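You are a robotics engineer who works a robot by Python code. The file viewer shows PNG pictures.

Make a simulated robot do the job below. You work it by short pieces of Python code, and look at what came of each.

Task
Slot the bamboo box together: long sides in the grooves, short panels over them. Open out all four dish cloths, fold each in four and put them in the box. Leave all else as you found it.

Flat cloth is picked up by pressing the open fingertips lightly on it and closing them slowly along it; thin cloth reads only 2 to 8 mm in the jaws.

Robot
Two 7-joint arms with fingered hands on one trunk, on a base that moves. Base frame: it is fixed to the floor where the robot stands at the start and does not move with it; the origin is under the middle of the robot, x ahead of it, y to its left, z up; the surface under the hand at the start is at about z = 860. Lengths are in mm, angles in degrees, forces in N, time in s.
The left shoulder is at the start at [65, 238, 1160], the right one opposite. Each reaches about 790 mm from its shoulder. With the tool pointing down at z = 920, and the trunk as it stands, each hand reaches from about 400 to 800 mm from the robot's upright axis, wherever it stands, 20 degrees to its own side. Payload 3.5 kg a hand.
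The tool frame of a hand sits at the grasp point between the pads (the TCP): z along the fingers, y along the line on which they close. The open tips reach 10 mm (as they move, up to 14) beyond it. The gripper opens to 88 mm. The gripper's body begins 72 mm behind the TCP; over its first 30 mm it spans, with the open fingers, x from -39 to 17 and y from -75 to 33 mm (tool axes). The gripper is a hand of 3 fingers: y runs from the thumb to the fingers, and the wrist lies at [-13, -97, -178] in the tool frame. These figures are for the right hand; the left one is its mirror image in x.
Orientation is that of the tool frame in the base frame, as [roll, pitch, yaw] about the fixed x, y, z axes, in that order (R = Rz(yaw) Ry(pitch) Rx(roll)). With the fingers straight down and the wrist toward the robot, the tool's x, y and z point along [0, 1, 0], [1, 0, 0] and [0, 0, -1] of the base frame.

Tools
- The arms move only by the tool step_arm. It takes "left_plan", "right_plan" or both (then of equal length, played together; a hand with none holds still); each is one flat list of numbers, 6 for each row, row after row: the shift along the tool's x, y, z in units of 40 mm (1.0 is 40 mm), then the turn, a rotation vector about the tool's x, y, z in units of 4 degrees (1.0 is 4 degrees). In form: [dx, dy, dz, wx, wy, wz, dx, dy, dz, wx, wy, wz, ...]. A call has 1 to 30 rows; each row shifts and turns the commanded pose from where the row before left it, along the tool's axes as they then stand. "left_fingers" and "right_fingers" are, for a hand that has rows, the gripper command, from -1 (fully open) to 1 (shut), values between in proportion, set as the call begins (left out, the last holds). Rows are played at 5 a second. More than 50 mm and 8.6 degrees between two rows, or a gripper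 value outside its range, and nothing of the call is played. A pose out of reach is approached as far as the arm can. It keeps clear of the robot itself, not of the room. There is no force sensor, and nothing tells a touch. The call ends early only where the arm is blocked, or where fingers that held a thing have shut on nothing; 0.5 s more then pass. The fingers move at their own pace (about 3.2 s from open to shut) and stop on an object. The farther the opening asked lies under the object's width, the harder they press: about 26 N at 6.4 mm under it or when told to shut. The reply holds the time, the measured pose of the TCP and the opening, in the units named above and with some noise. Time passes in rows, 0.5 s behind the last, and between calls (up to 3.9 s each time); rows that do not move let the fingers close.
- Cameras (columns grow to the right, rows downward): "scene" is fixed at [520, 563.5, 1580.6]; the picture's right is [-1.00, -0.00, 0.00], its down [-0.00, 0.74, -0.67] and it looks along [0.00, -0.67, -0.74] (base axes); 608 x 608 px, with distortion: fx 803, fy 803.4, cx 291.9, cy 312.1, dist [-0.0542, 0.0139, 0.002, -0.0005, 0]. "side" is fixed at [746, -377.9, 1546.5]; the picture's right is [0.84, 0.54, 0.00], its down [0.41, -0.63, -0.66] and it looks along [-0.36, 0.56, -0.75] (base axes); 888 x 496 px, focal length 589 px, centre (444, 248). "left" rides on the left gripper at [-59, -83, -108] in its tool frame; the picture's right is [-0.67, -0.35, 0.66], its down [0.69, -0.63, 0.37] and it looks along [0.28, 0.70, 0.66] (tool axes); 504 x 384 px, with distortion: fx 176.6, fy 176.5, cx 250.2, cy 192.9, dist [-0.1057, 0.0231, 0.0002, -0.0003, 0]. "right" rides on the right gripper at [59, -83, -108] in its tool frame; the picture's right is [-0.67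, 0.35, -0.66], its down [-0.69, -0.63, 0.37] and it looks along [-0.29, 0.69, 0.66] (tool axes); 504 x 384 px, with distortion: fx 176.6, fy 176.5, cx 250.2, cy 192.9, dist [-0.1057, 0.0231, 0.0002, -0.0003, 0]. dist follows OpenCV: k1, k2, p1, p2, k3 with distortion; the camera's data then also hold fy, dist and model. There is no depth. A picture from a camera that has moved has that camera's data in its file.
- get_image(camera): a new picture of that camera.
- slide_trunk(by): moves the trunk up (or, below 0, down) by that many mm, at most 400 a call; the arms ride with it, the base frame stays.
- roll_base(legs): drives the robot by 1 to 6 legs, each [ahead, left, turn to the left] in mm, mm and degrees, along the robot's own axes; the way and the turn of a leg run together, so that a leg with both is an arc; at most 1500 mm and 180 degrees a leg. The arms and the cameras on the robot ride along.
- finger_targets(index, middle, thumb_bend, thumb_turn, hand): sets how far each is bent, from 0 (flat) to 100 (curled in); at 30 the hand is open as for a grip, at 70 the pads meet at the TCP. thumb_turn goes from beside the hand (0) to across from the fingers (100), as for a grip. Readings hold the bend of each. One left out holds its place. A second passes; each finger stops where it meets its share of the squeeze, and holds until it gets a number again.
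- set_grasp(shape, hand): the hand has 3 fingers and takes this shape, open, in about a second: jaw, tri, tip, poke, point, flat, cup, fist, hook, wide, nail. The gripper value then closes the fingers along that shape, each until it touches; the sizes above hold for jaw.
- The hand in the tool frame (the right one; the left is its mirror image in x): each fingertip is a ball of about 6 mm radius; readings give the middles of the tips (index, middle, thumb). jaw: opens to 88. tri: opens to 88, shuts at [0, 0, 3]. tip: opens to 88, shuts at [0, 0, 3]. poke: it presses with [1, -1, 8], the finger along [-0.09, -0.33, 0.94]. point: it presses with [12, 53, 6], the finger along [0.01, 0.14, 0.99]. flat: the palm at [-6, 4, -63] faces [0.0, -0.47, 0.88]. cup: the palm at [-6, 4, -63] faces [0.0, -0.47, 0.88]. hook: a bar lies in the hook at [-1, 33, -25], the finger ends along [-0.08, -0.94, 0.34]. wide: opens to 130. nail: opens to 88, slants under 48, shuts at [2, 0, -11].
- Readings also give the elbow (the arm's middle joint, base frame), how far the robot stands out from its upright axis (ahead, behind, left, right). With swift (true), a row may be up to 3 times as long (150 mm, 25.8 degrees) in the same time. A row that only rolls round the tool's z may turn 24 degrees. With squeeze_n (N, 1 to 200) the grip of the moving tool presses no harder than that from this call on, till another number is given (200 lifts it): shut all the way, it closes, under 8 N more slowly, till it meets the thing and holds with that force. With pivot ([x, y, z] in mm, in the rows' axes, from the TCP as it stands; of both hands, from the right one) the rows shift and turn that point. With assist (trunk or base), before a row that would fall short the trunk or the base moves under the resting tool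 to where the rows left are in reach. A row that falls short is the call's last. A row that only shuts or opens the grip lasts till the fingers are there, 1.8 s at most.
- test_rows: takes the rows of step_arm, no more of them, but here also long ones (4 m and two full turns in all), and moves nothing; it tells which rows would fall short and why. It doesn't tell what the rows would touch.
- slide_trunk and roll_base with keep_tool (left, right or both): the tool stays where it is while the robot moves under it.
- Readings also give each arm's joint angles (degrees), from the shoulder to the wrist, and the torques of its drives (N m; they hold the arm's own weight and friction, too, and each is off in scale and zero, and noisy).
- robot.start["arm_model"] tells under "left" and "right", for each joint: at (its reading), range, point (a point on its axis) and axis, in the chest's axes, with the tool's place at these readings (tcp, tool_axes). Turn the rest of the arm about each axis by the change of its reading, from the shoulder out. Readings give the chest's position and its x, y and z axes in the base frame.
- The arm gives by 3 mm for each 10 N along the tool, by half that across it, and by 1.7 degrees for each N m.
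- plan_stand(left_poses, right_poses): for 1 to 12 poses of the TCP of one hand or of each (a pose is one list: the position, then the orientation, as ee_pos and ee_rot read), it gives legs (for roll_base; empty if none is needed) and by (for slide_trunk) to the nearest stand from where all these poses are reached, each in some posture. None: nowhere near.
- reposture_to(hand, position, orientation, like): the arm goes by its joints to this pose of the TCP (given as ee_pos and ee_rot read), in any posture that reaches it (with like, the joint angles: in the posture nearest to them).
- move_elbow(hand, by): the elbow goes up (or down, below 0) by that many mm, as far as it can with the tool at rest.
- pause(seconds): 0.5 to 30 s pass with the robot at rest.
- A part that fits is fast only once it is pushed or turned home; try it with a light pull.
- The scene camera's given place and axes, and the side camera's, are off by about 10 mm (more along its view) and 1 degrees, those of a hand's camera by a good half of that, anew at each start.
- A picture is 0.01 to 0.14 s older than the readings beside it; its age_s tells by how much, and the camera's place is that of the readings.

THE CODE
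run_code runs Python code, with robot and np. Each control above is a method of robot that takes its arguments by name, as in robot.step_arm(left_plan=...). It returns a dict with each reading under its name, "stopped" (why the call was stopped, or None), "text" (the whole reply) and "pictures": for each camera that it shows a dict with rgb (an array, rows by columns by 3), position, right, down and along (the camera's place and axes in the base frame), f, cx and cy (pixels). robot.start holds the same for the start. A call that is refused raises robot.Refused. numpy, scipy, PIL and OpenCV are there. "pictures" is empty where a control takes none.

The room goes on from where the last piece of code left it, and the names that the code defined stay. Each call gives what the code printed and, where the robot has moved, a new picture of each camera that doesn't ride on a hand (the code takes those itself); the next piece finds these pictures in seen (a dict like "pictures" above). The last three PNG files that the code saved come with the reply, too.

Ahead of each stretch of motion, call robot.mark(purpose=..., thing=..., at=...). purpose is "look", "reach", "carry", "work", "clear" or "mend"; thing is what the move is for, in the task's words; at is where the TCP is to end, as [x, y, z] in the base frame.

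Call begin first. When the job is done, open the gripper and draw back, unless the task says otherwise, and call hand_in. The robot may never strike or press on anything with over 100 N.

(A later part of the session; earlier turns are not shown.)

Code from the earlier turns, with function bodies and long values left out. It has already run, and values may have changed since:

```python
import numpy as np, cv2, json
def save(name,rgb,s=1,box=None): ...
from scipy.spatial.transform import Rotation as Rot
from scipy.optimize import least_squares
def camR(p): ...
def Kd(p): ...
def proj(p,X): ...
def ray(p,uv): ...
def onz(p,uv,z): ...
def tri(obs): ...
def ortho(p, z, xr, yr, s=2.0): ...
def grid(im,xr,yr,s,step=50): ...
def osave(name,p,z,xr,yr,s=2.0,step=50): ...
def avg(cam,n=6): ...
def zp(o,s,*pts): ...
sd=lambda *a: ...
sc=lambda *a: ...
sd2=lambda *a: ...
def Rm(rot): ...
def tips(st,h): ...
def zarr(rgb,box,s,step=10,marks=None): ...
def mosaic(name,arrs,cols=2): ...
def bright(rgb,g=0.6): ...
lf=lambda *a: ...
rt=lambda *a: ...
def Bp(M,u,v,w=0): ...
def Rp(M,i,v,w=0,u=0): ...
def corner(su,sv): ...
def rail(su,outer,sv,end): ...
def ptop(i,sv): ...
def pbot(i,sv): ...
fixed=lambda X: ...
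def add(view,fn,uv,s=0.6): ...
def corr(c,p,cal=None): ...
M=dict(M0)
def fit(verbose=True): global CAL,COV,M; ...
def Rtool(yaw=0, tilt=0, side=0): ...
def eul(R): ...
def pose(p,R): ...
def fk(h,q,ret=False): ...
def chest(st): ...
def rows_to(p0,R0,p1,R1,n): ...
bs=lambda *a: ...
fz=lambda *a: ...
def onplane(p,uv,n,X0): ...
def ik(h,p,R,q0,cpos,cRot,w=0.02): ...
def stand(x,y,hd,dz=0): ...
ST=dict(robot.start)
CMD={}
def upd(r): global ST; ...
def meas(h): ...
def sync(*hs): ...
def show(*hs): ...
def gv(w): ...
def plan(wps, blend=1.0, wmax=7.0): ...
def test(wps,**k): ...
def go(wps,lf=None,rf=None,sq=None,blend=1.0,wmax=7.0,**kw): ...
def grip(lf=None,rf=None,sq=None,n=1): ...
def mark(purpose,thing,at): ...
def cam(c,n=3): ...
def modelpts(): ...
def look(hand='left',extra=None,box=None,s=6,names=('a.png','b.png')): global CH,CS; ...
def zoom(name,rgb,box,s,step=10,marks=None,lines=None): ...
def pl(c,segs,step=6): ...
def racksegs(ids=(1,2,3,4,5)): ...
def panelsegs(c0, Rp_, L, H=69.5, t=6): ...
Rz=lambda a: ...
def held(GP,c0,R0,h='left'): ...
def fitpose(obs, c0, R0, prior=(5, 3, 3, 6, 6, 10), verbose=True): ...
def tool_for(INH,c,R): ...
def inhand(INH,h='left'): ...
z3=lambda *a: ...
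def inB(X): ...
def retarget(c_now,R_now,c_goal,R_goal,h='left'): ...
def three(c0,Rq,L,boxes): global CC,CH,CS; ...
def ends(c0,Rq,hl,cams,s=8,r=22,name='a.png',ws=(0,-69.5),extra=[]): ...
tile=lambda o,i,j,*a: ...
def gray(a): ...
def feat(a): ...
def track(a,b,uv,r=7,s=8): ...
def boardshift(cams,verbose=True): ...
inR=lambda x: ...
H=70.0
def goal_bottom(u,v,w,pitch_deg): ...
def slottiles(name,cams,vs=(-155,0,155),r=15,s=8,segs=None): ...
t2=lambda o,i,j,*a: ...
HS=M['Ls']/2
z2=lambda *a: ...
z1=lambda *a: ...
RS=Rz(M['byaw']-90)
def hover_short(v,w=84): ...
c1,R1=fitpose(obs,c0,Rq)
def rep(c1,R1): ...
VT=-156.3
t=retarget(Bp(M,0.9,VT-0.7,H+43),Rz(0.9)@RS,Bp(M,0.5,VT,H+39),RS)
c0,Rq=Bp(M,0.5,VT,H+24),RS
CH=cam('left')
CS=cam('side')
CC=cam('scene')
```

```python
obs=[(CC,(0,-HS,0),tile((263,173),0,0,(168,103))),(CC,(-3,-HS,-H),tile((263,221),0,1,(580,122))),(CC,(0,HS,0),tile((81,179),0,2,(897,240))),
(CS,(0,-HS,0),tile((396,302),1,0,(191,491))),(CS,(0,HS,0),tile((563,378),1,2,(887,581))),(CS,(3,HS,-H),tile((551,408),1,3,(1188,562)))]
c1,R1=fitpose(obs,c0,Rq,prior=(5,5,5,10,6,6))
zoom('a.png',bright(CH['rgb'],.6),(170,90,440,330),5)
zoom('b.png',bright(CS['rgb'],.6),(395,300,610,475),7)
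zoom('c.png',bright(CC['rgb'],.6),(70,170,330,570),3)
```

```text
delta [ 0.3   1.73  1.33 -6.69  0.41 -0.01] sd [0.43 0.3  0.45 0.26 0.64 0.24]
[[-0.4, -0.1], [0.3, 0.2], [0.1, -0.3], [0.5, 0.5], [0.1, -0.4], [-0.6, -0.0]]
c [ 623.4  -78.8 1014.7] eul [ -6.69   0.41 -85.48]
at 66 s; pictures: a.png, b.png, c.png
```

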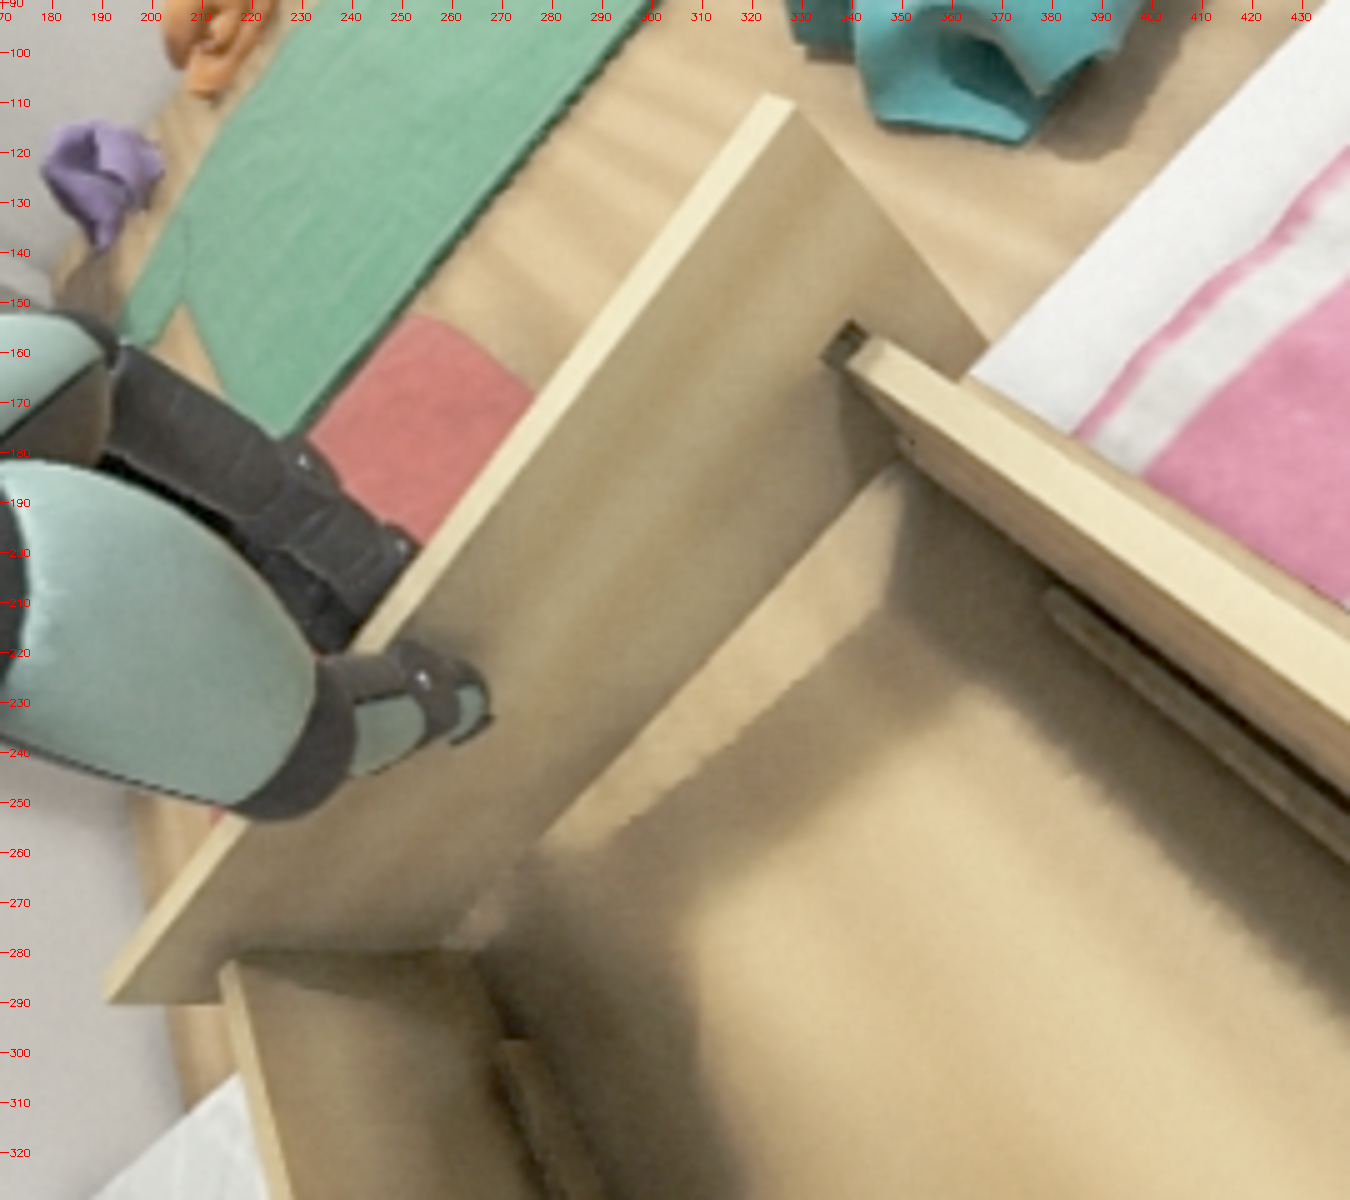

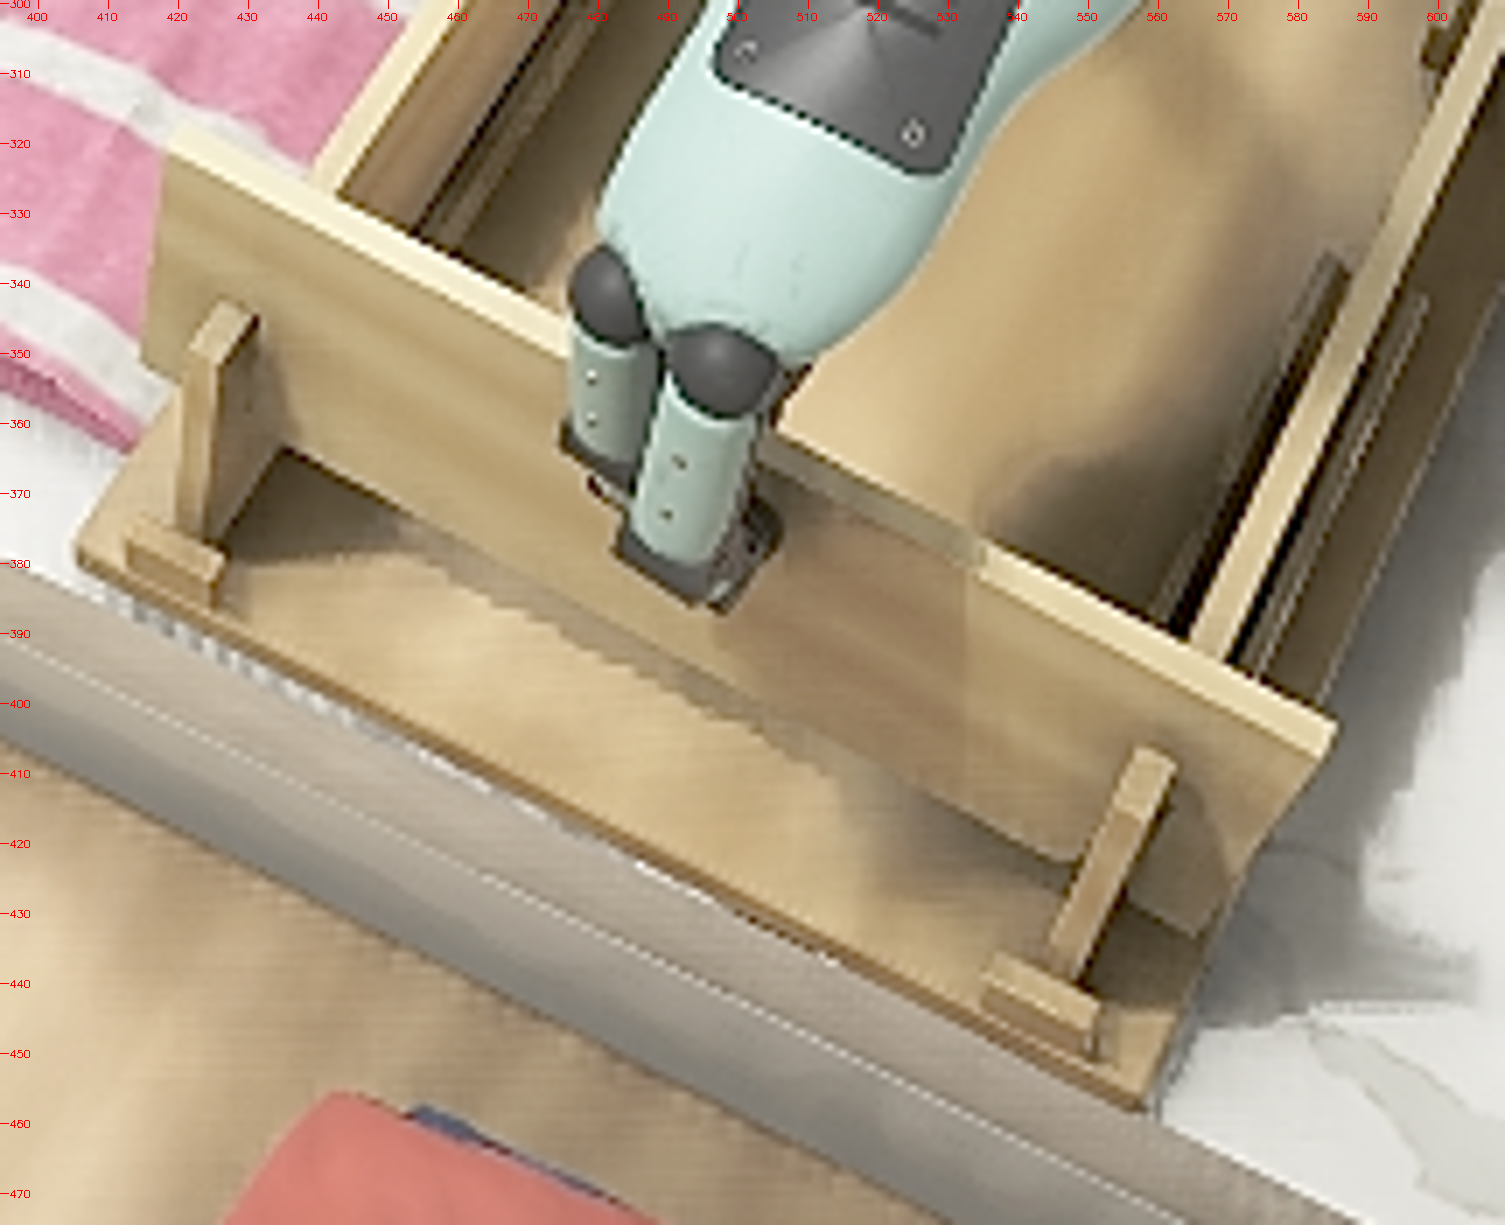

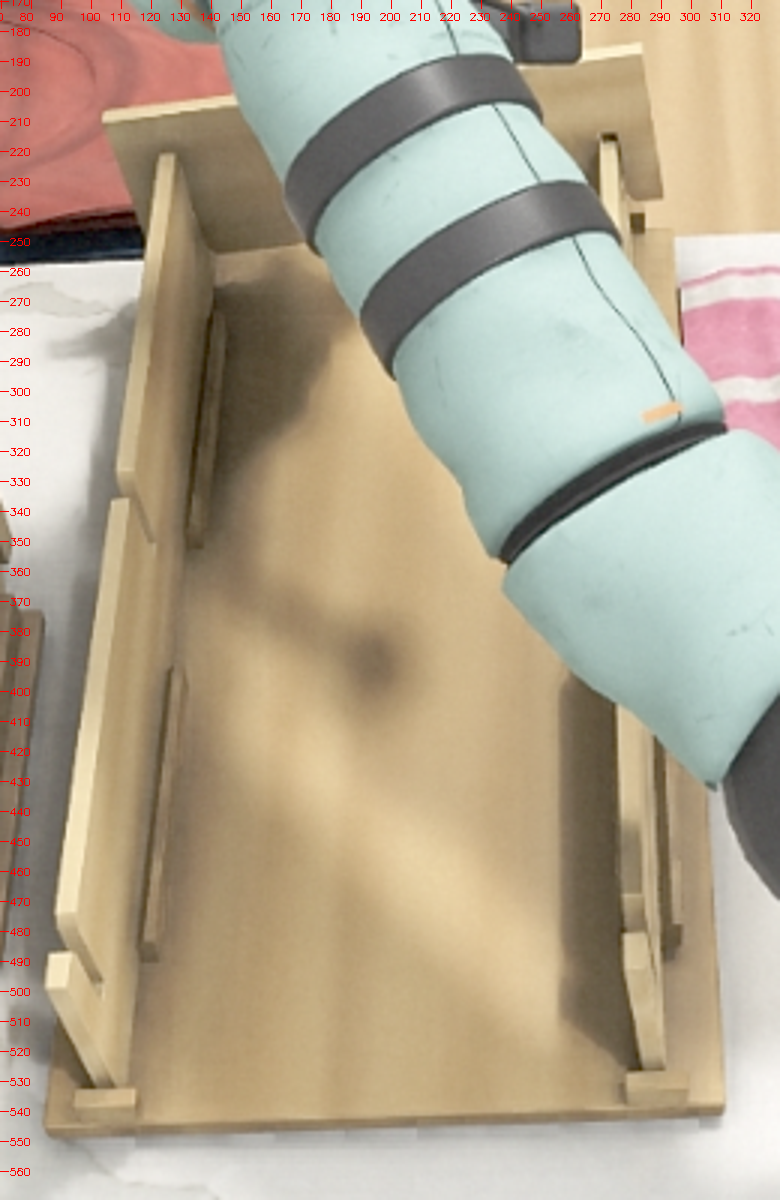

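```python
za=lambda *a: zp((170,90),5,*a); zb=lambda *a: zp((395,300),7,*a); zc=lambda *a: zp((70,170),3,*a)
def fitboard(obs,zc_=None):
    def res(x):
        m=dict(M); m['bx'],m['by'],m['byaw']=x
        return np.concatenate([proj(c,corner(*s)(m))-uv for c,s,uv in obs])
    s=least_squares(res,[M['bx'],M['by'],M['byaw']]); M['bx'],M['by'],M['byaw']=s.x; print('board',s.x.round(2),s.fun.round(1))
fitboard([(CS,(-1,-1),zb((76,547))),(CS,(1,-1),zb((1141,1094))),(CC,(-1,1),zc((726,1103))),(CC,(1,1),zc((45,1124))),(CC,(-1,-1),zc((673,228)))])
rep(c1,R1)
print('slot top',[inB(onplane(CH,za(u),R1[:,0],c1-3*R1[:,0])).round(1) for u in[(851,320),(821,358)]])
print('long top end',[inB(onz(CH,za(u),M['bz']+71)).round(1) for u in[(877,337),(849,370)]])
print('panel top near',[inB(onz(CH,za(u),(c1-HS*R1[:,1])[2])).round(1) for u in[(768,93),(795,105)]])
print('ear',[inB(onz(CS,zb(u),M['bz']+71)).round(1) for u in[(229,304),(253,317),(187,353),(217,366),(1138,749),(1171,763),(1113,802),(1146,817)]])
```

```text
board [604.93  76.89   3.39] [-0.5 -0.5  0.3  0.1 -0.  -0.3 -0.1  0.2 -0.1 -0.2]
bottom [ -76.1 -157.8   34.9] top [ -67.9 -158.1  104.4]
bottom [  78.2 -154.6   16.8] top [  86.4 -154.9   86.3]
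slot top [array([ -75.4, -155. ,   69.3]), array([ -68.6, -154.9,   68.3])]
long top end [array([ -74.9, -148.3,   71. ]), array([ -68.9, -147.7,   71. ])]
panel top near [array([ -84.4, -160.2,  106.3]), array([ -84.2, -154.9,  106.3])]
ear [array([ -74.3, -161.6,   71. ]), array([ -69.8, -161.8,   71. ]), array([ -75.5, -172.5,   71. ]), array([ -70.3, -172.2,   71. ]), array([  79. , -162.1,   71. ]), array([  84. , -161.8,   71. ]), array([  78.9, -171.6,   71. ]), array([  83.9, -171.4,   71. ])]
at 66 s; pictures: none, as the robot has not moved
```

```python
mark('mend','short panel',Bp(M,0,VT,85))
p,R=CMD['left']; ey=Rz(M['byaw'])[:,1]; ex=Rz(M['byaw'])[:,0]
Ra=Rz(-2.2)@R; Rb=Rot.from_rotvec(-5.0*ey,degrees=True).as_matrix()@Ra
go([{'left':(p+1.0*ey+[0,0,1],Ra),'v':2,'w':1.2},{'left':(p+1.0*ey-1.5*ex+[0,0,-1],Rb),'v':2,'w':1.5}]); show('left')
CH=cam('left'); CS=cam('side'); CC=cam('scene')
zoom('a.png',bright(CH['rgb'],.6),(170,90,440,330),5)
zoom('b.png',bright(CS['rgb'],.6),(395,300,610,475),7)
zoom('c.png',bright(CC['rgb'],.6),(70,170,330,570),3)
```

```text
left pos [621.2, -77.7, 1000.8] rot [177.2, -6.1, -0.7] w 0.0 err [-1.5  0.1  2.1] q [58.0, 52.0, -26.0, 86.0, 110.0, -90.0, -6.0] tips [[-4.6, 6.0, 3.0], [8.9, 4.8, 4.0], [-2.1, -5.7, 1.7]]
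t 67.6 base [0.4, 1.7, -27.9] chest [10.1, -5.4, 1158.6]
at 68 s; pictures: scene, side, a.png, b.png, c.png
```

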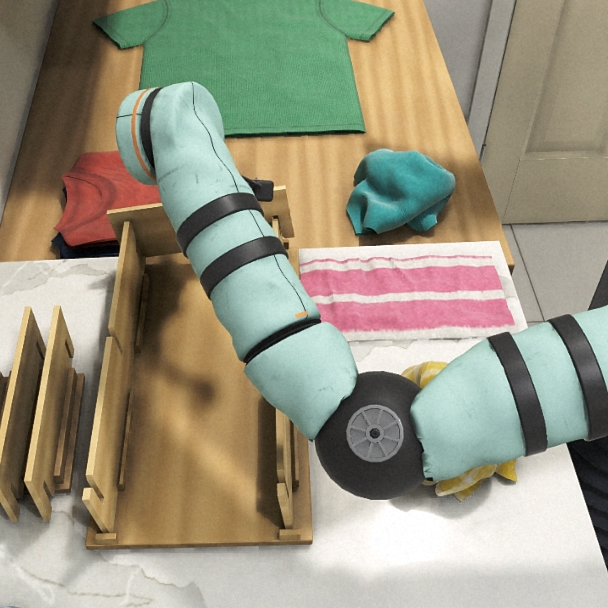

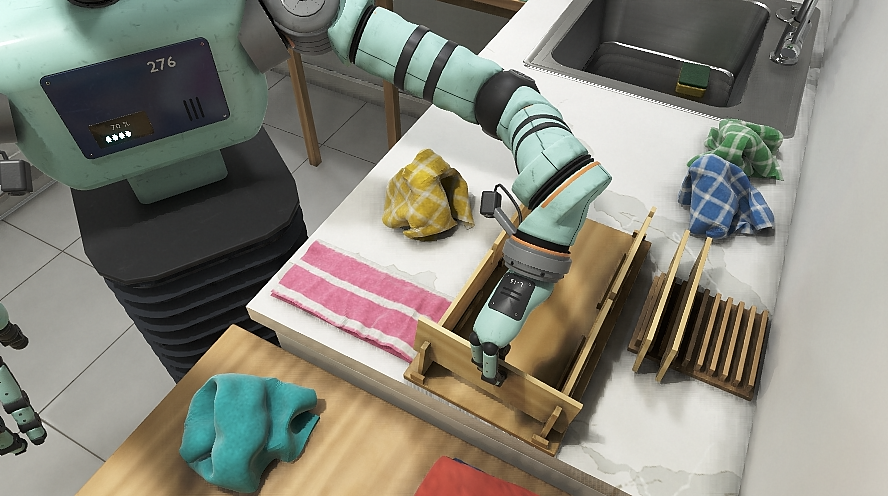

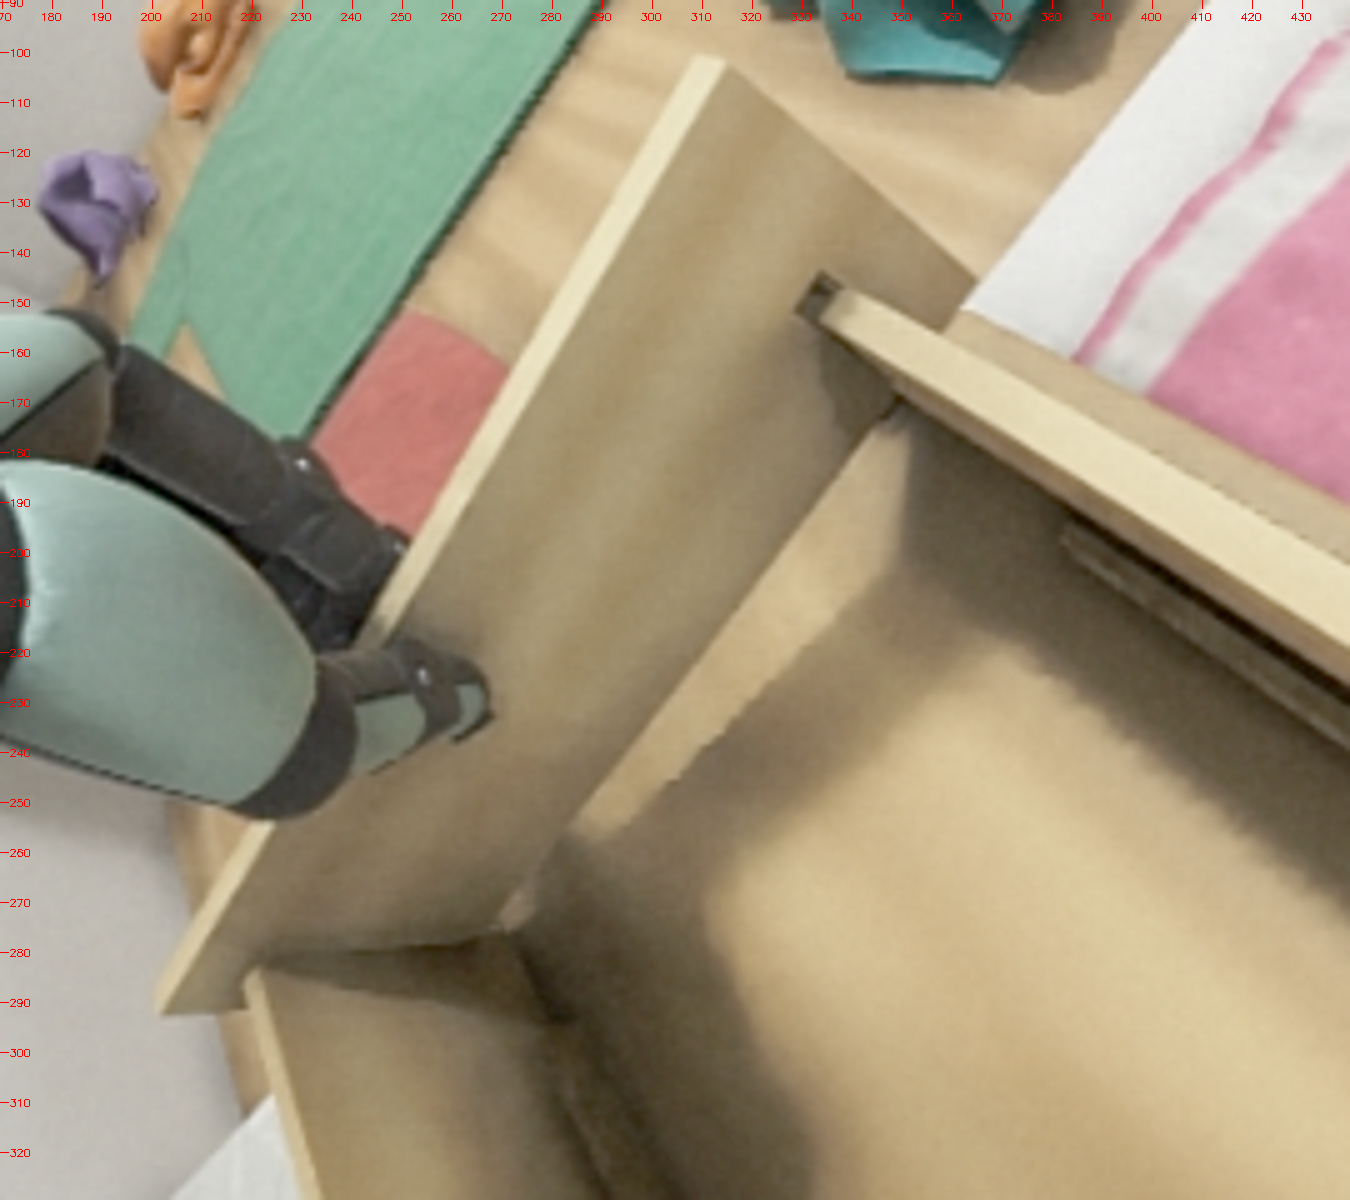

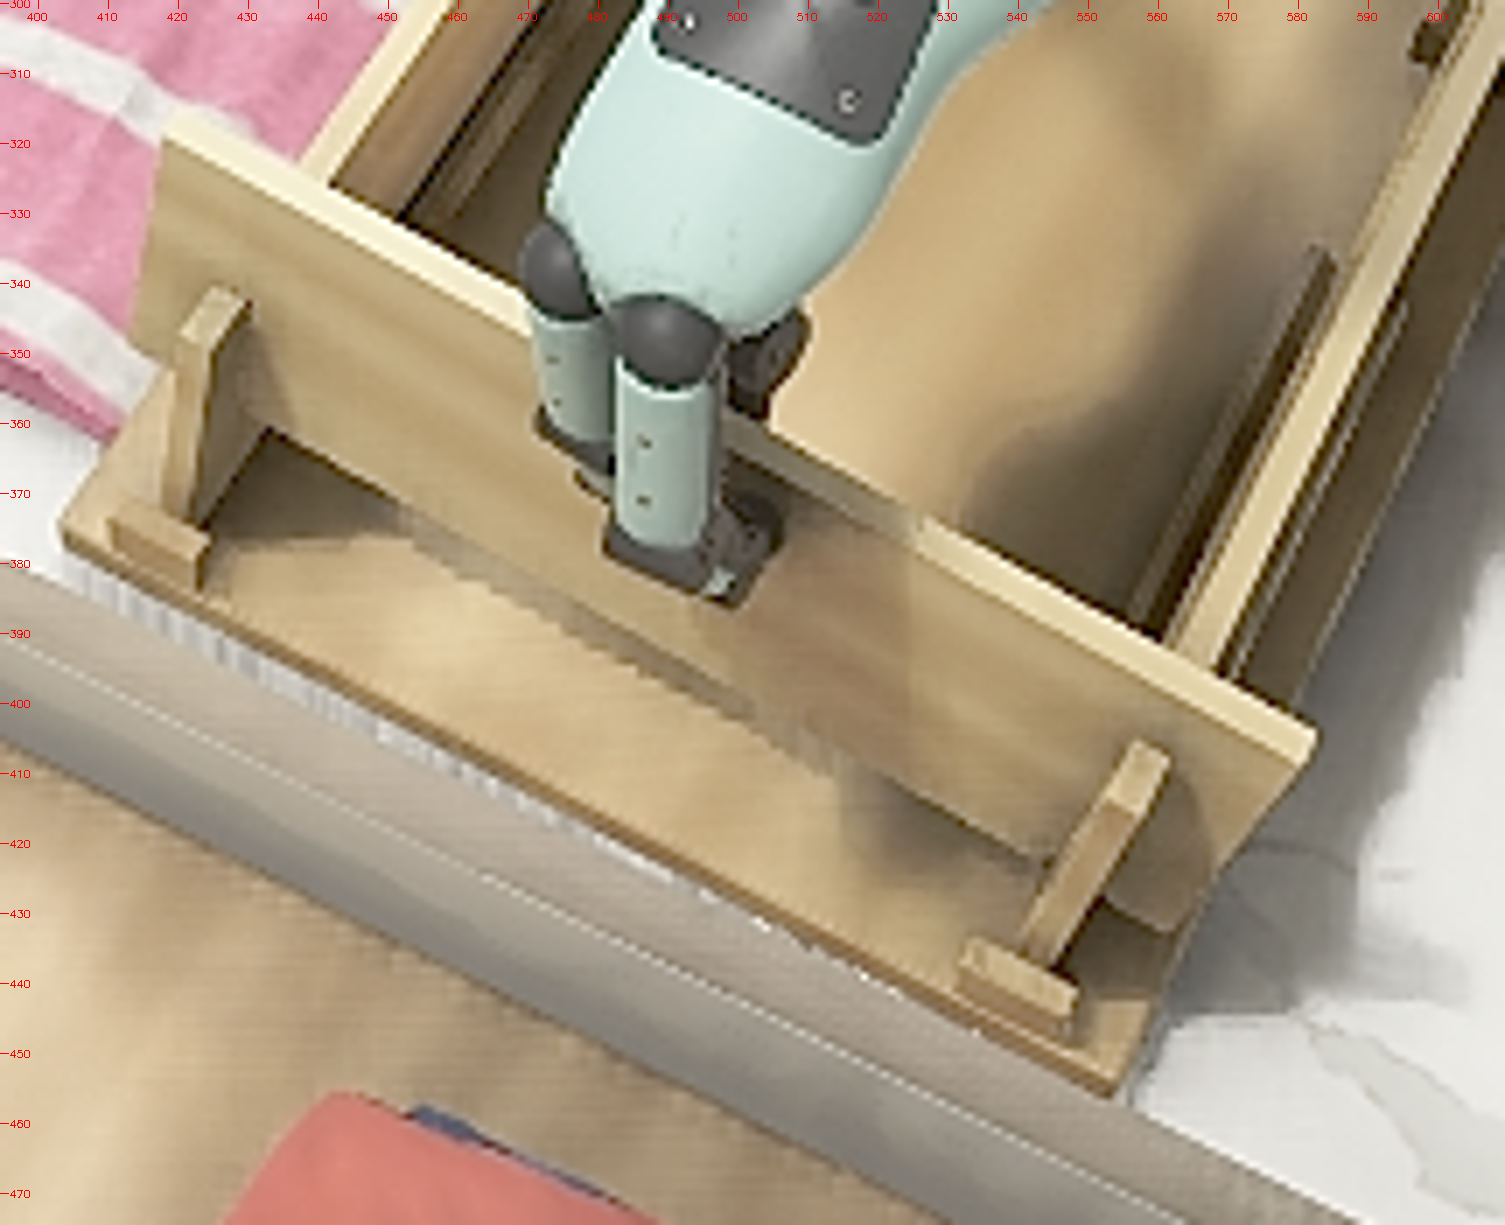

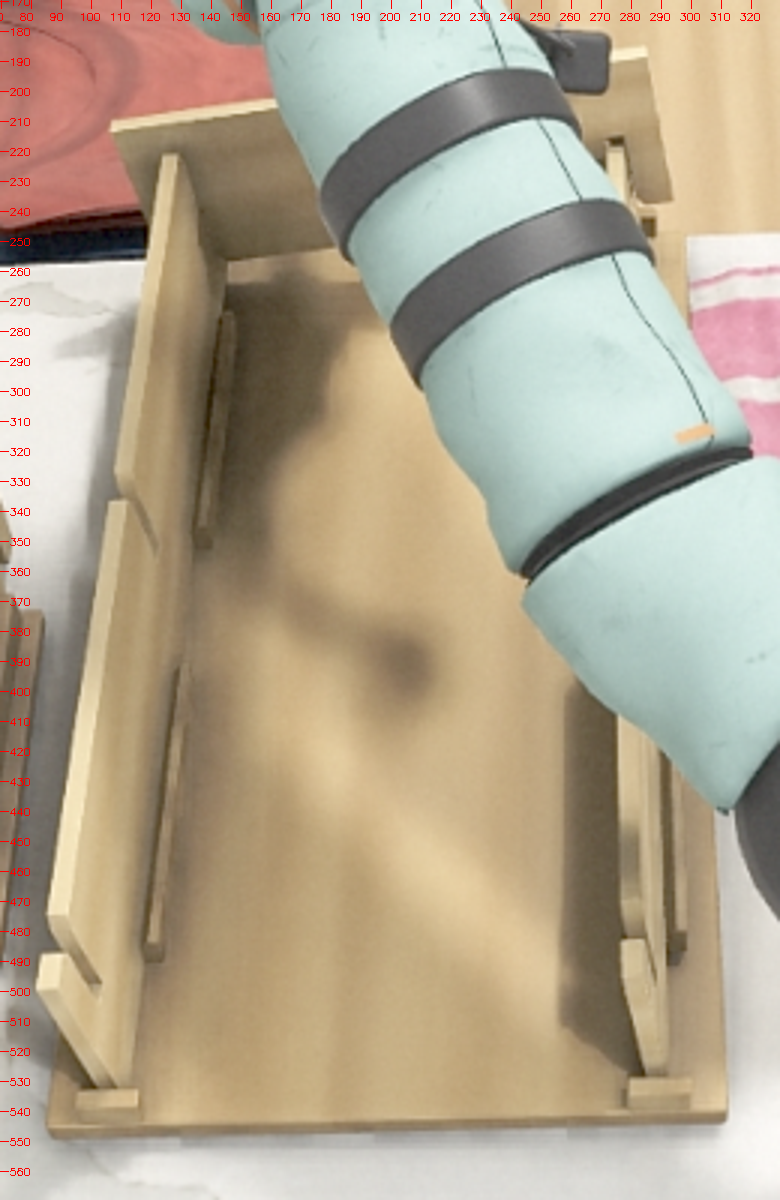

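```python
fitboard([(CS,(-1,-1),zb((60,524))),(CS,(1,-1),zb((1112,1078))),(CC,(-1,1),zc((728,1110))),(CC,(1,1),zc((48,1124)))])
obs=[(CC,(0,-HS,0),zc((646,52))),(CC,(-3,-HS,-H),zc((672,201))),(CC,(0,HS,0),zc((111,126))),
(CS,(0,-HS,0),zb((174,124))),(CS,(0,HS,0),zb((1311,747))),(CS,(3,HS,-H),zb((1167,932))),(CH,(3,-HS,0),za((694,54))),(CH,(-3,-HS,0),za((724,63))),(CH,(-3,HS,0),za((161,1014)))]
c1,R1=fitpose(obs,c1,R1,prior=(5,5,5,10,6,6)); rep(c1,R1)
print('ear',[inB(onz(CS,zb(u),M['bz']+71)).round(1) for u in[(221,289),(246,303),(178,337),(205,349),(1135,741),(1168,756),(1108,795),(1141,812)]])
print('long top end',[inB(onz(CH,za(u),M['bz']+71)).round(1) for u in[(846,288),(820,322)]])
print('TCP',inB(meas('left')[0]).round(1),[inB(t).round(1) for t in tips(ST,'left')])
```

```text
board [602.16  77.86   2.73] [-0.6 -0.4  0.4  0.3  0.2 -0.2 -0.3  0.2]
delta [-0.66 -1.05 -2.9  -1.41  0.38 -0.31] sd [0.34 0.22 0.33 0.2  0.62 0.21]
[[-0.6, -0.5], [-0.1, 0.6], [-0.4, 0.4], [0.2, 0.7], [0.2, 0.4], [0.2, 0.6], [0.2, -0.5], [0.4, -0.9], [-0.1, 0.3]]
c [ 622.   -78.2 1012. ] eul [ -8.1    0.74 -85.84]
bottom [ -74.4 -158.3   34.2] top [ -64.5 -158.9  103.5]
bottom [  79.4 -154.1   12.3] top [  89.3 -154.8   81.6]
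ear [array([ -72.3, -161.8,   71. ]), array([ -67.5, -162. ,   71. ]), array([ -73.6, -172.7,   71. ]), array([ -68.8, -172.4,   71. ]), array([  82.7, -161.3,   71. ]), array([  87.7, -161.1,   71. ]), array([  82.5, -171.1,   71. ]), array([  87.7, -171.2,   71. ])]
long top end [array([ -71.9, -148.7,   71. ]), array([ -66.2, -148.4,   71. ])]
TCP [  11.6 -156.3   81.4] [array([   7. , -162.2,   78.2]), array([  20.5, -161.8,   78.6]), array([  10.1, -150.6,   79.2])]
at 68 s; pictures: none, as the robot has not moved
```

```python
ey=Rz(M['byaw'])[:,1]; ex=Rz(M['byaw'])[:,0]
RH=Rot.from_rotvec(2.0*ex,degrees=True).as_matrix()@Rtool(M['byaw']-90-2.5); print(eul(RH),eul(CMD['left'][1]))
RH=Rot.from_euler('xyz',[177.5,0,M['byaw']-2.5],degrees=True).as_matrix()
off=np.array([1.3,0,-1.0])
p,R=CMD['left']
gp=Bp(M,-42,-156.4,90)+off
go([{'left':(p+[0,0,1],R),'hold':2},{'left':(gp,RH),'v':16,'w':3}],lf=gv(17))
grip(lf=1); show('left')
go([{'left':(gp-9*ex+[0,0,-19],RH),'v':4}]); show('left')
CH=cam('left'); CS=cam('side'); CC=cam('scene')
zoom('a.png',bright(CH['rgb'],.6),(170,90,440,330),5)
zoom('b.png',bright(CS['rgb'],.6),(395,300,610,475),7)
zoom('c.png',bright(CC['rgb'],.6),(70,170,330,570),3)
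```

```text
[-1.78001902e+02  8.72210932e-02  2.32247589e-01] [177.3510769   -6.13562793  -0.73487394]
left pos [567.5, -80.2, 1008.2] rot [177.3, -0.1, 0.0] w 3.2 err [-1.5  0.2 -0.2] q [57.0, 56.0, -27.0, 96.0, 114.0, -91.0, 5.0] tips [[-6.0, 7.4, 1.4], [6.9, 7.0, 2.6], [-1.6, -5.3, 2.1]]
t 71.8 base [0.4, 1.7, -27.9] chest [10.6, -5.2, 1158.5]
left pos [560.5, -79.7, 999.3] rot [176.8, -0.4, 0.2] w 3.8 err [0.5 1.1 9.9] q [55.0, 56.0, -27.0, 98.0, 113.0, -89.0, 5.0] tips [[-5.2, 7.4, 1.9], [8.7, 7.2, 2.9], [0.2, -4.5, 1.2]]
t 73.5 base [0.4, 1.7, -27.9] chest [8.8, -4.1, 1158.7]
at 74 s; pictures: scene, side, a.png, b.png, c.png
```

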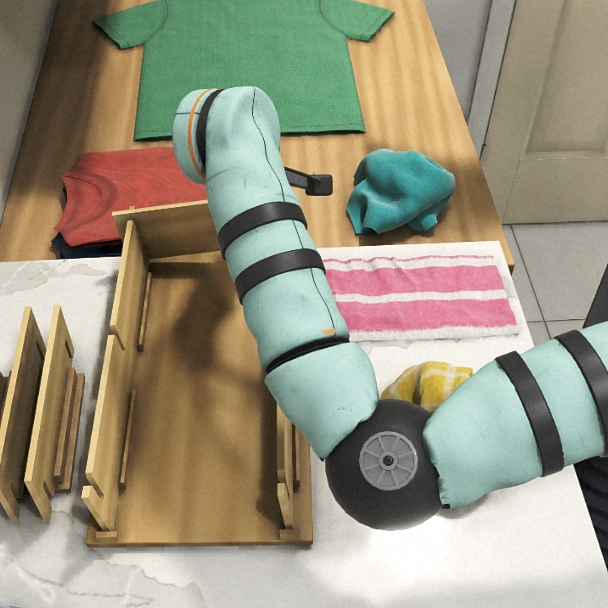

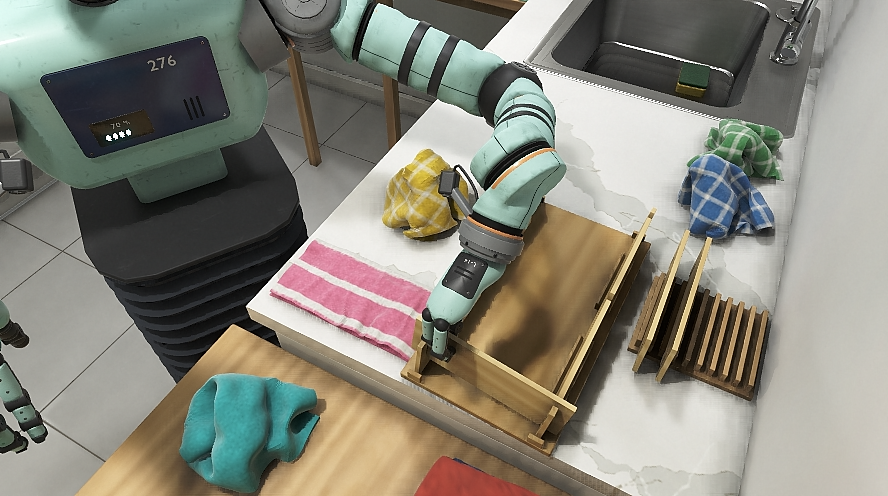

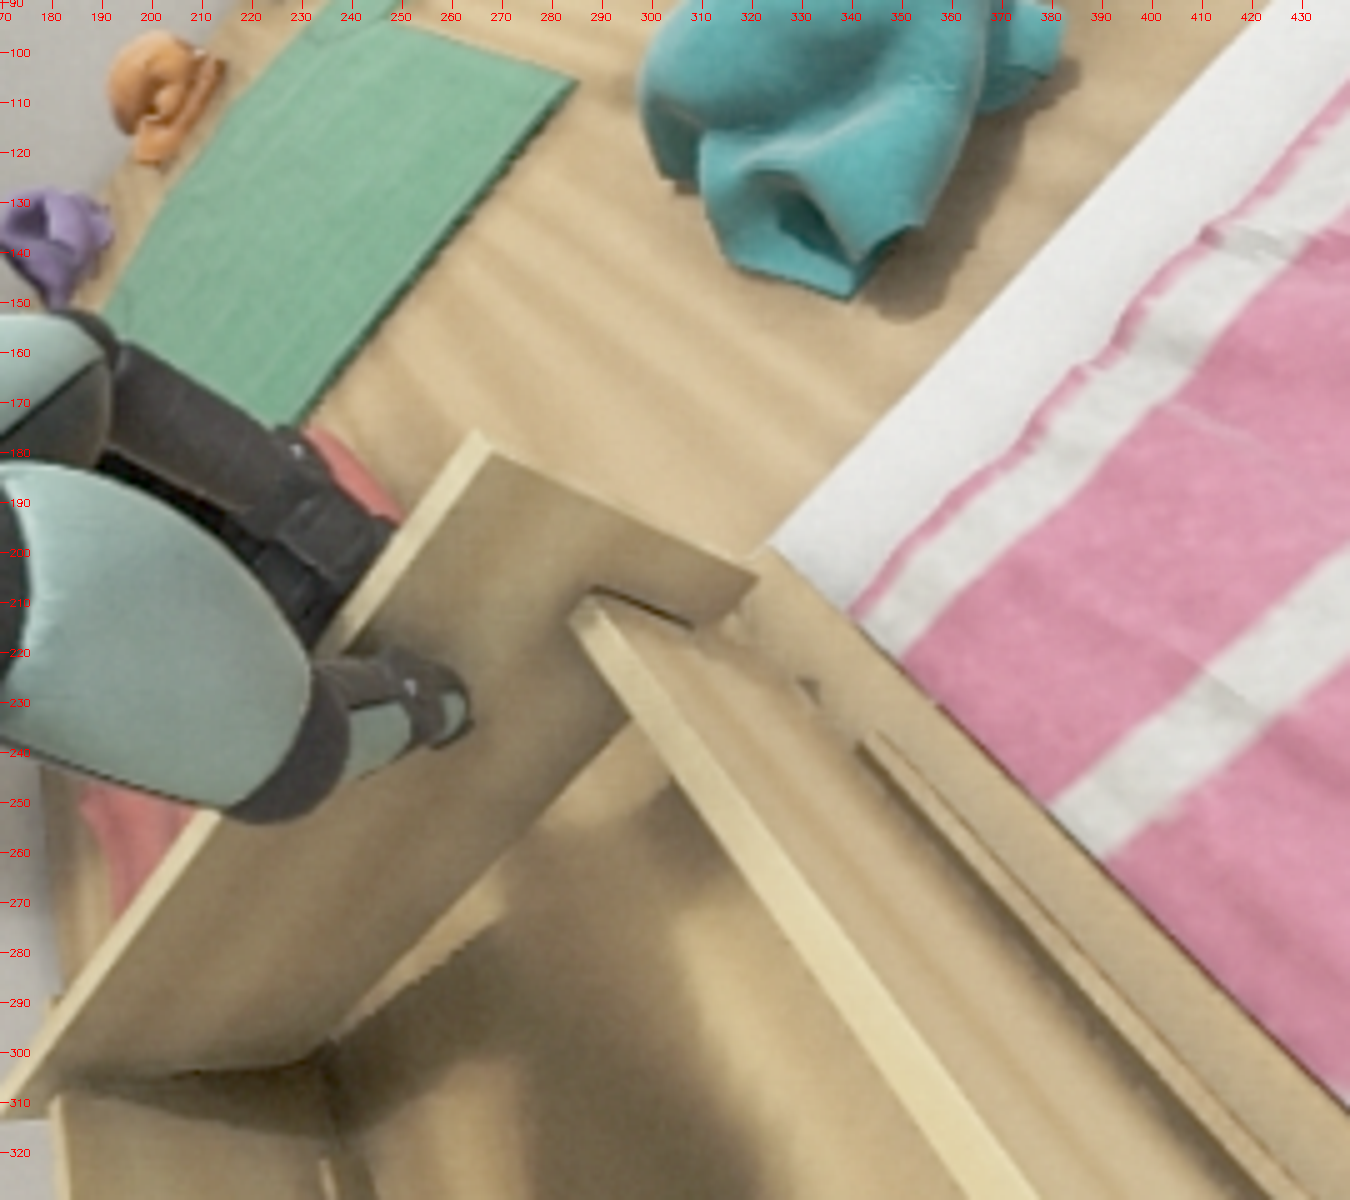

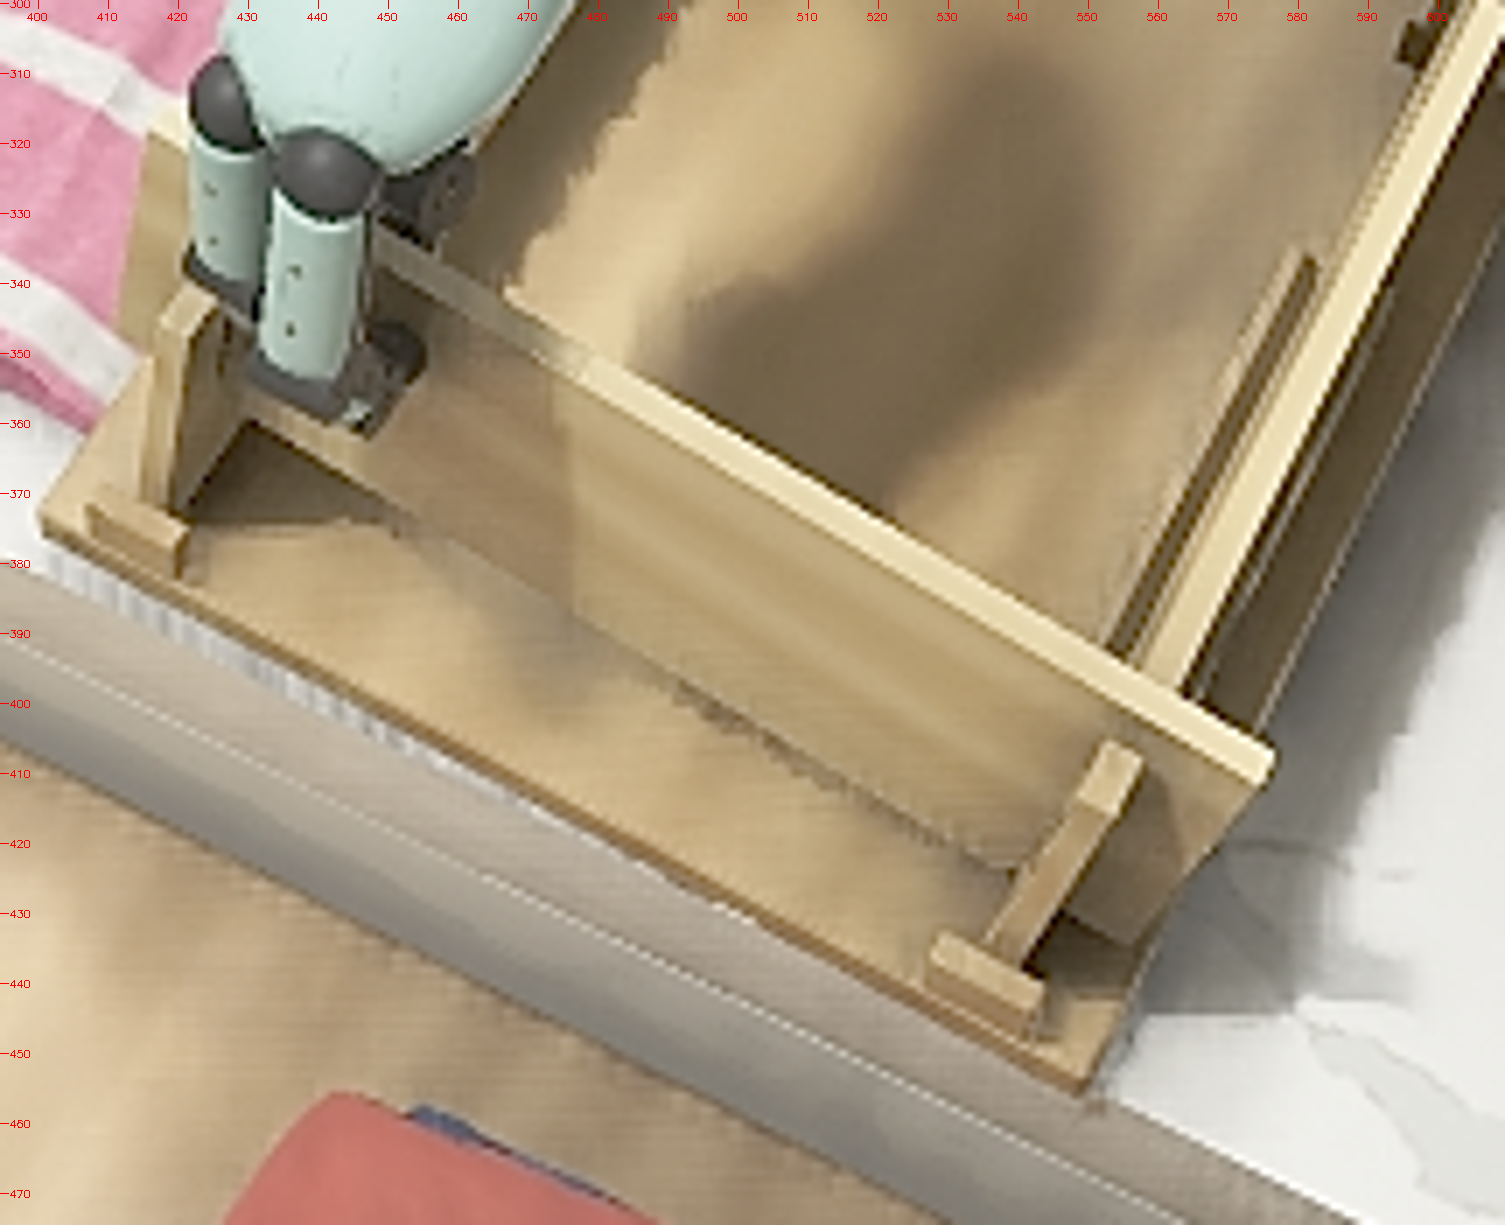

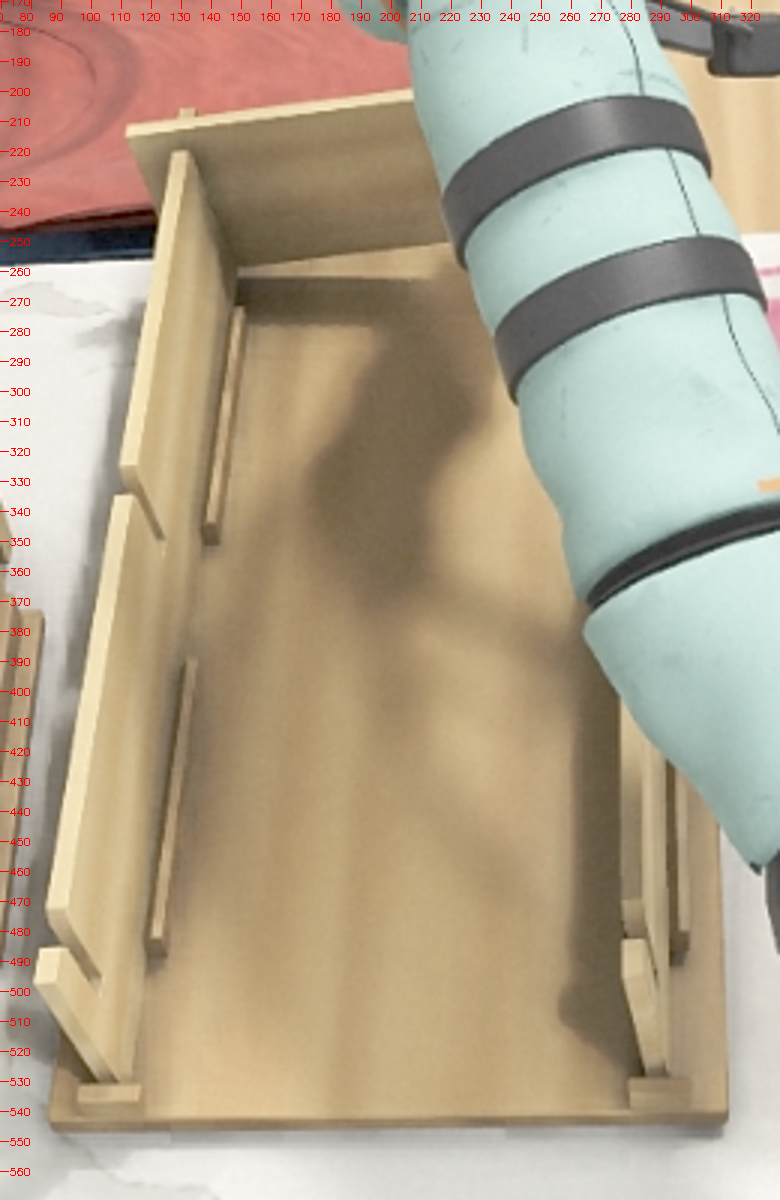

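```python
fitboard([(CS,(-1,-1),zb((40,517))),(CS,(1,-1),zb((1084,1079))),(CC,(-1,1),zc((729,1110))),(CC,(1,1),zc((50,1114)))])
obs=[(CC,(0,HS,0),zc((126,132))),(CS,(0,-HS,0),zb((158,113))),(CS,(0,HS,0),zb((1269,768))),(CS,(3,HS,-H),zb((1133,947))),(CH,(3,-HS,0),za((479,429))),(CH,(-3,-HS,0),za((494,450))),(CH,(-3,-HS,-H),za((760,577)))]
c1,R1=fitpose(obs,c1,R1,prior=(5,5,5,10,6,6)); rep(c1,R1)
print('ear',[inB(onz(CS,zb(u),M['bz']+71)).round(1) for u in[(158,328),(186,340),(1110,740),(1143,755),(1081,800),(1114,815)]])
print('long top end',[inB(onz(CH,za(u),M['bz']+71)).round(1) for u in[(597,606),(572,623)]])
print('slot',[(R1.T@(onplane(CH,za(u),R1[:,0],c1-3*R1[:,0])-c1)).round(1) for u in[(595,588),(692,628),(568,615)]])
print('TCP',inB(meas('left')[0]).round(1),[inB(t).round(1) for t in tips(ST,'left')])
CH=cam('left',10); CS=cam('side',10)
zoom('a.png',bright(CH['rgb'],.6),(270,185,350,245),16)
zoom('b.png',bright(CS['rgb'],.6),(395,320,455,390),16)
```

```text
board [600.21  76.29   2.13] [-0.7 -0.6  0.2  0.3  0.  -0.7 -0.4  0.8]
delta [-0.31 -3.86 -4.88 -0.17 -0.19 -1.74] sd [0.4  0.23 0.43 0.22 0.52 0.21]
[[-0.1, -0.2], [0.5, 0.5], [0.2, -0.5], [-0.6, 0.2], [-0.4, -0.3], [0.2, 0.0], [0.4, 0.2]]
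c [ 617.5  -78.2 1007.7] eul [ -8.29   0.3  -87.53]
bottom [ -75.5 -155.2   30.2] top [ -65.4 -155.5   99.5]
bottom [  78.3 -154.2    7.8] top [  88.4 -154.5   77.1]
ear [array([ -73.3, -172.1,   71. ]), array([ -68.4, -171.7,   71. ]), array([  83.2, -160.7,   71. ]), array([  88.2, -160.4,   71. ]), array([  83.3, -171.4,   71. ]), array([  88.3, -171.1,   71. ])]
long top end [array([ -73. , -145.5,   71. ]), array([ -68.2, -146.5,   71. ])]
slot [array([ -3. , -80.6, -34.8]), array([ -3. , -80. , -63.8]), array([ -3. , -74.3, -33.9])]
TCP [ -45.5 -154.4   79.9] [array([ -50.9, -161.7,   78.4]), array([ -37. , -162. ,   77.5]), array([ -45.1, -150. ,   78.5])]
at 74 s; pictures: a.png, b.png
```

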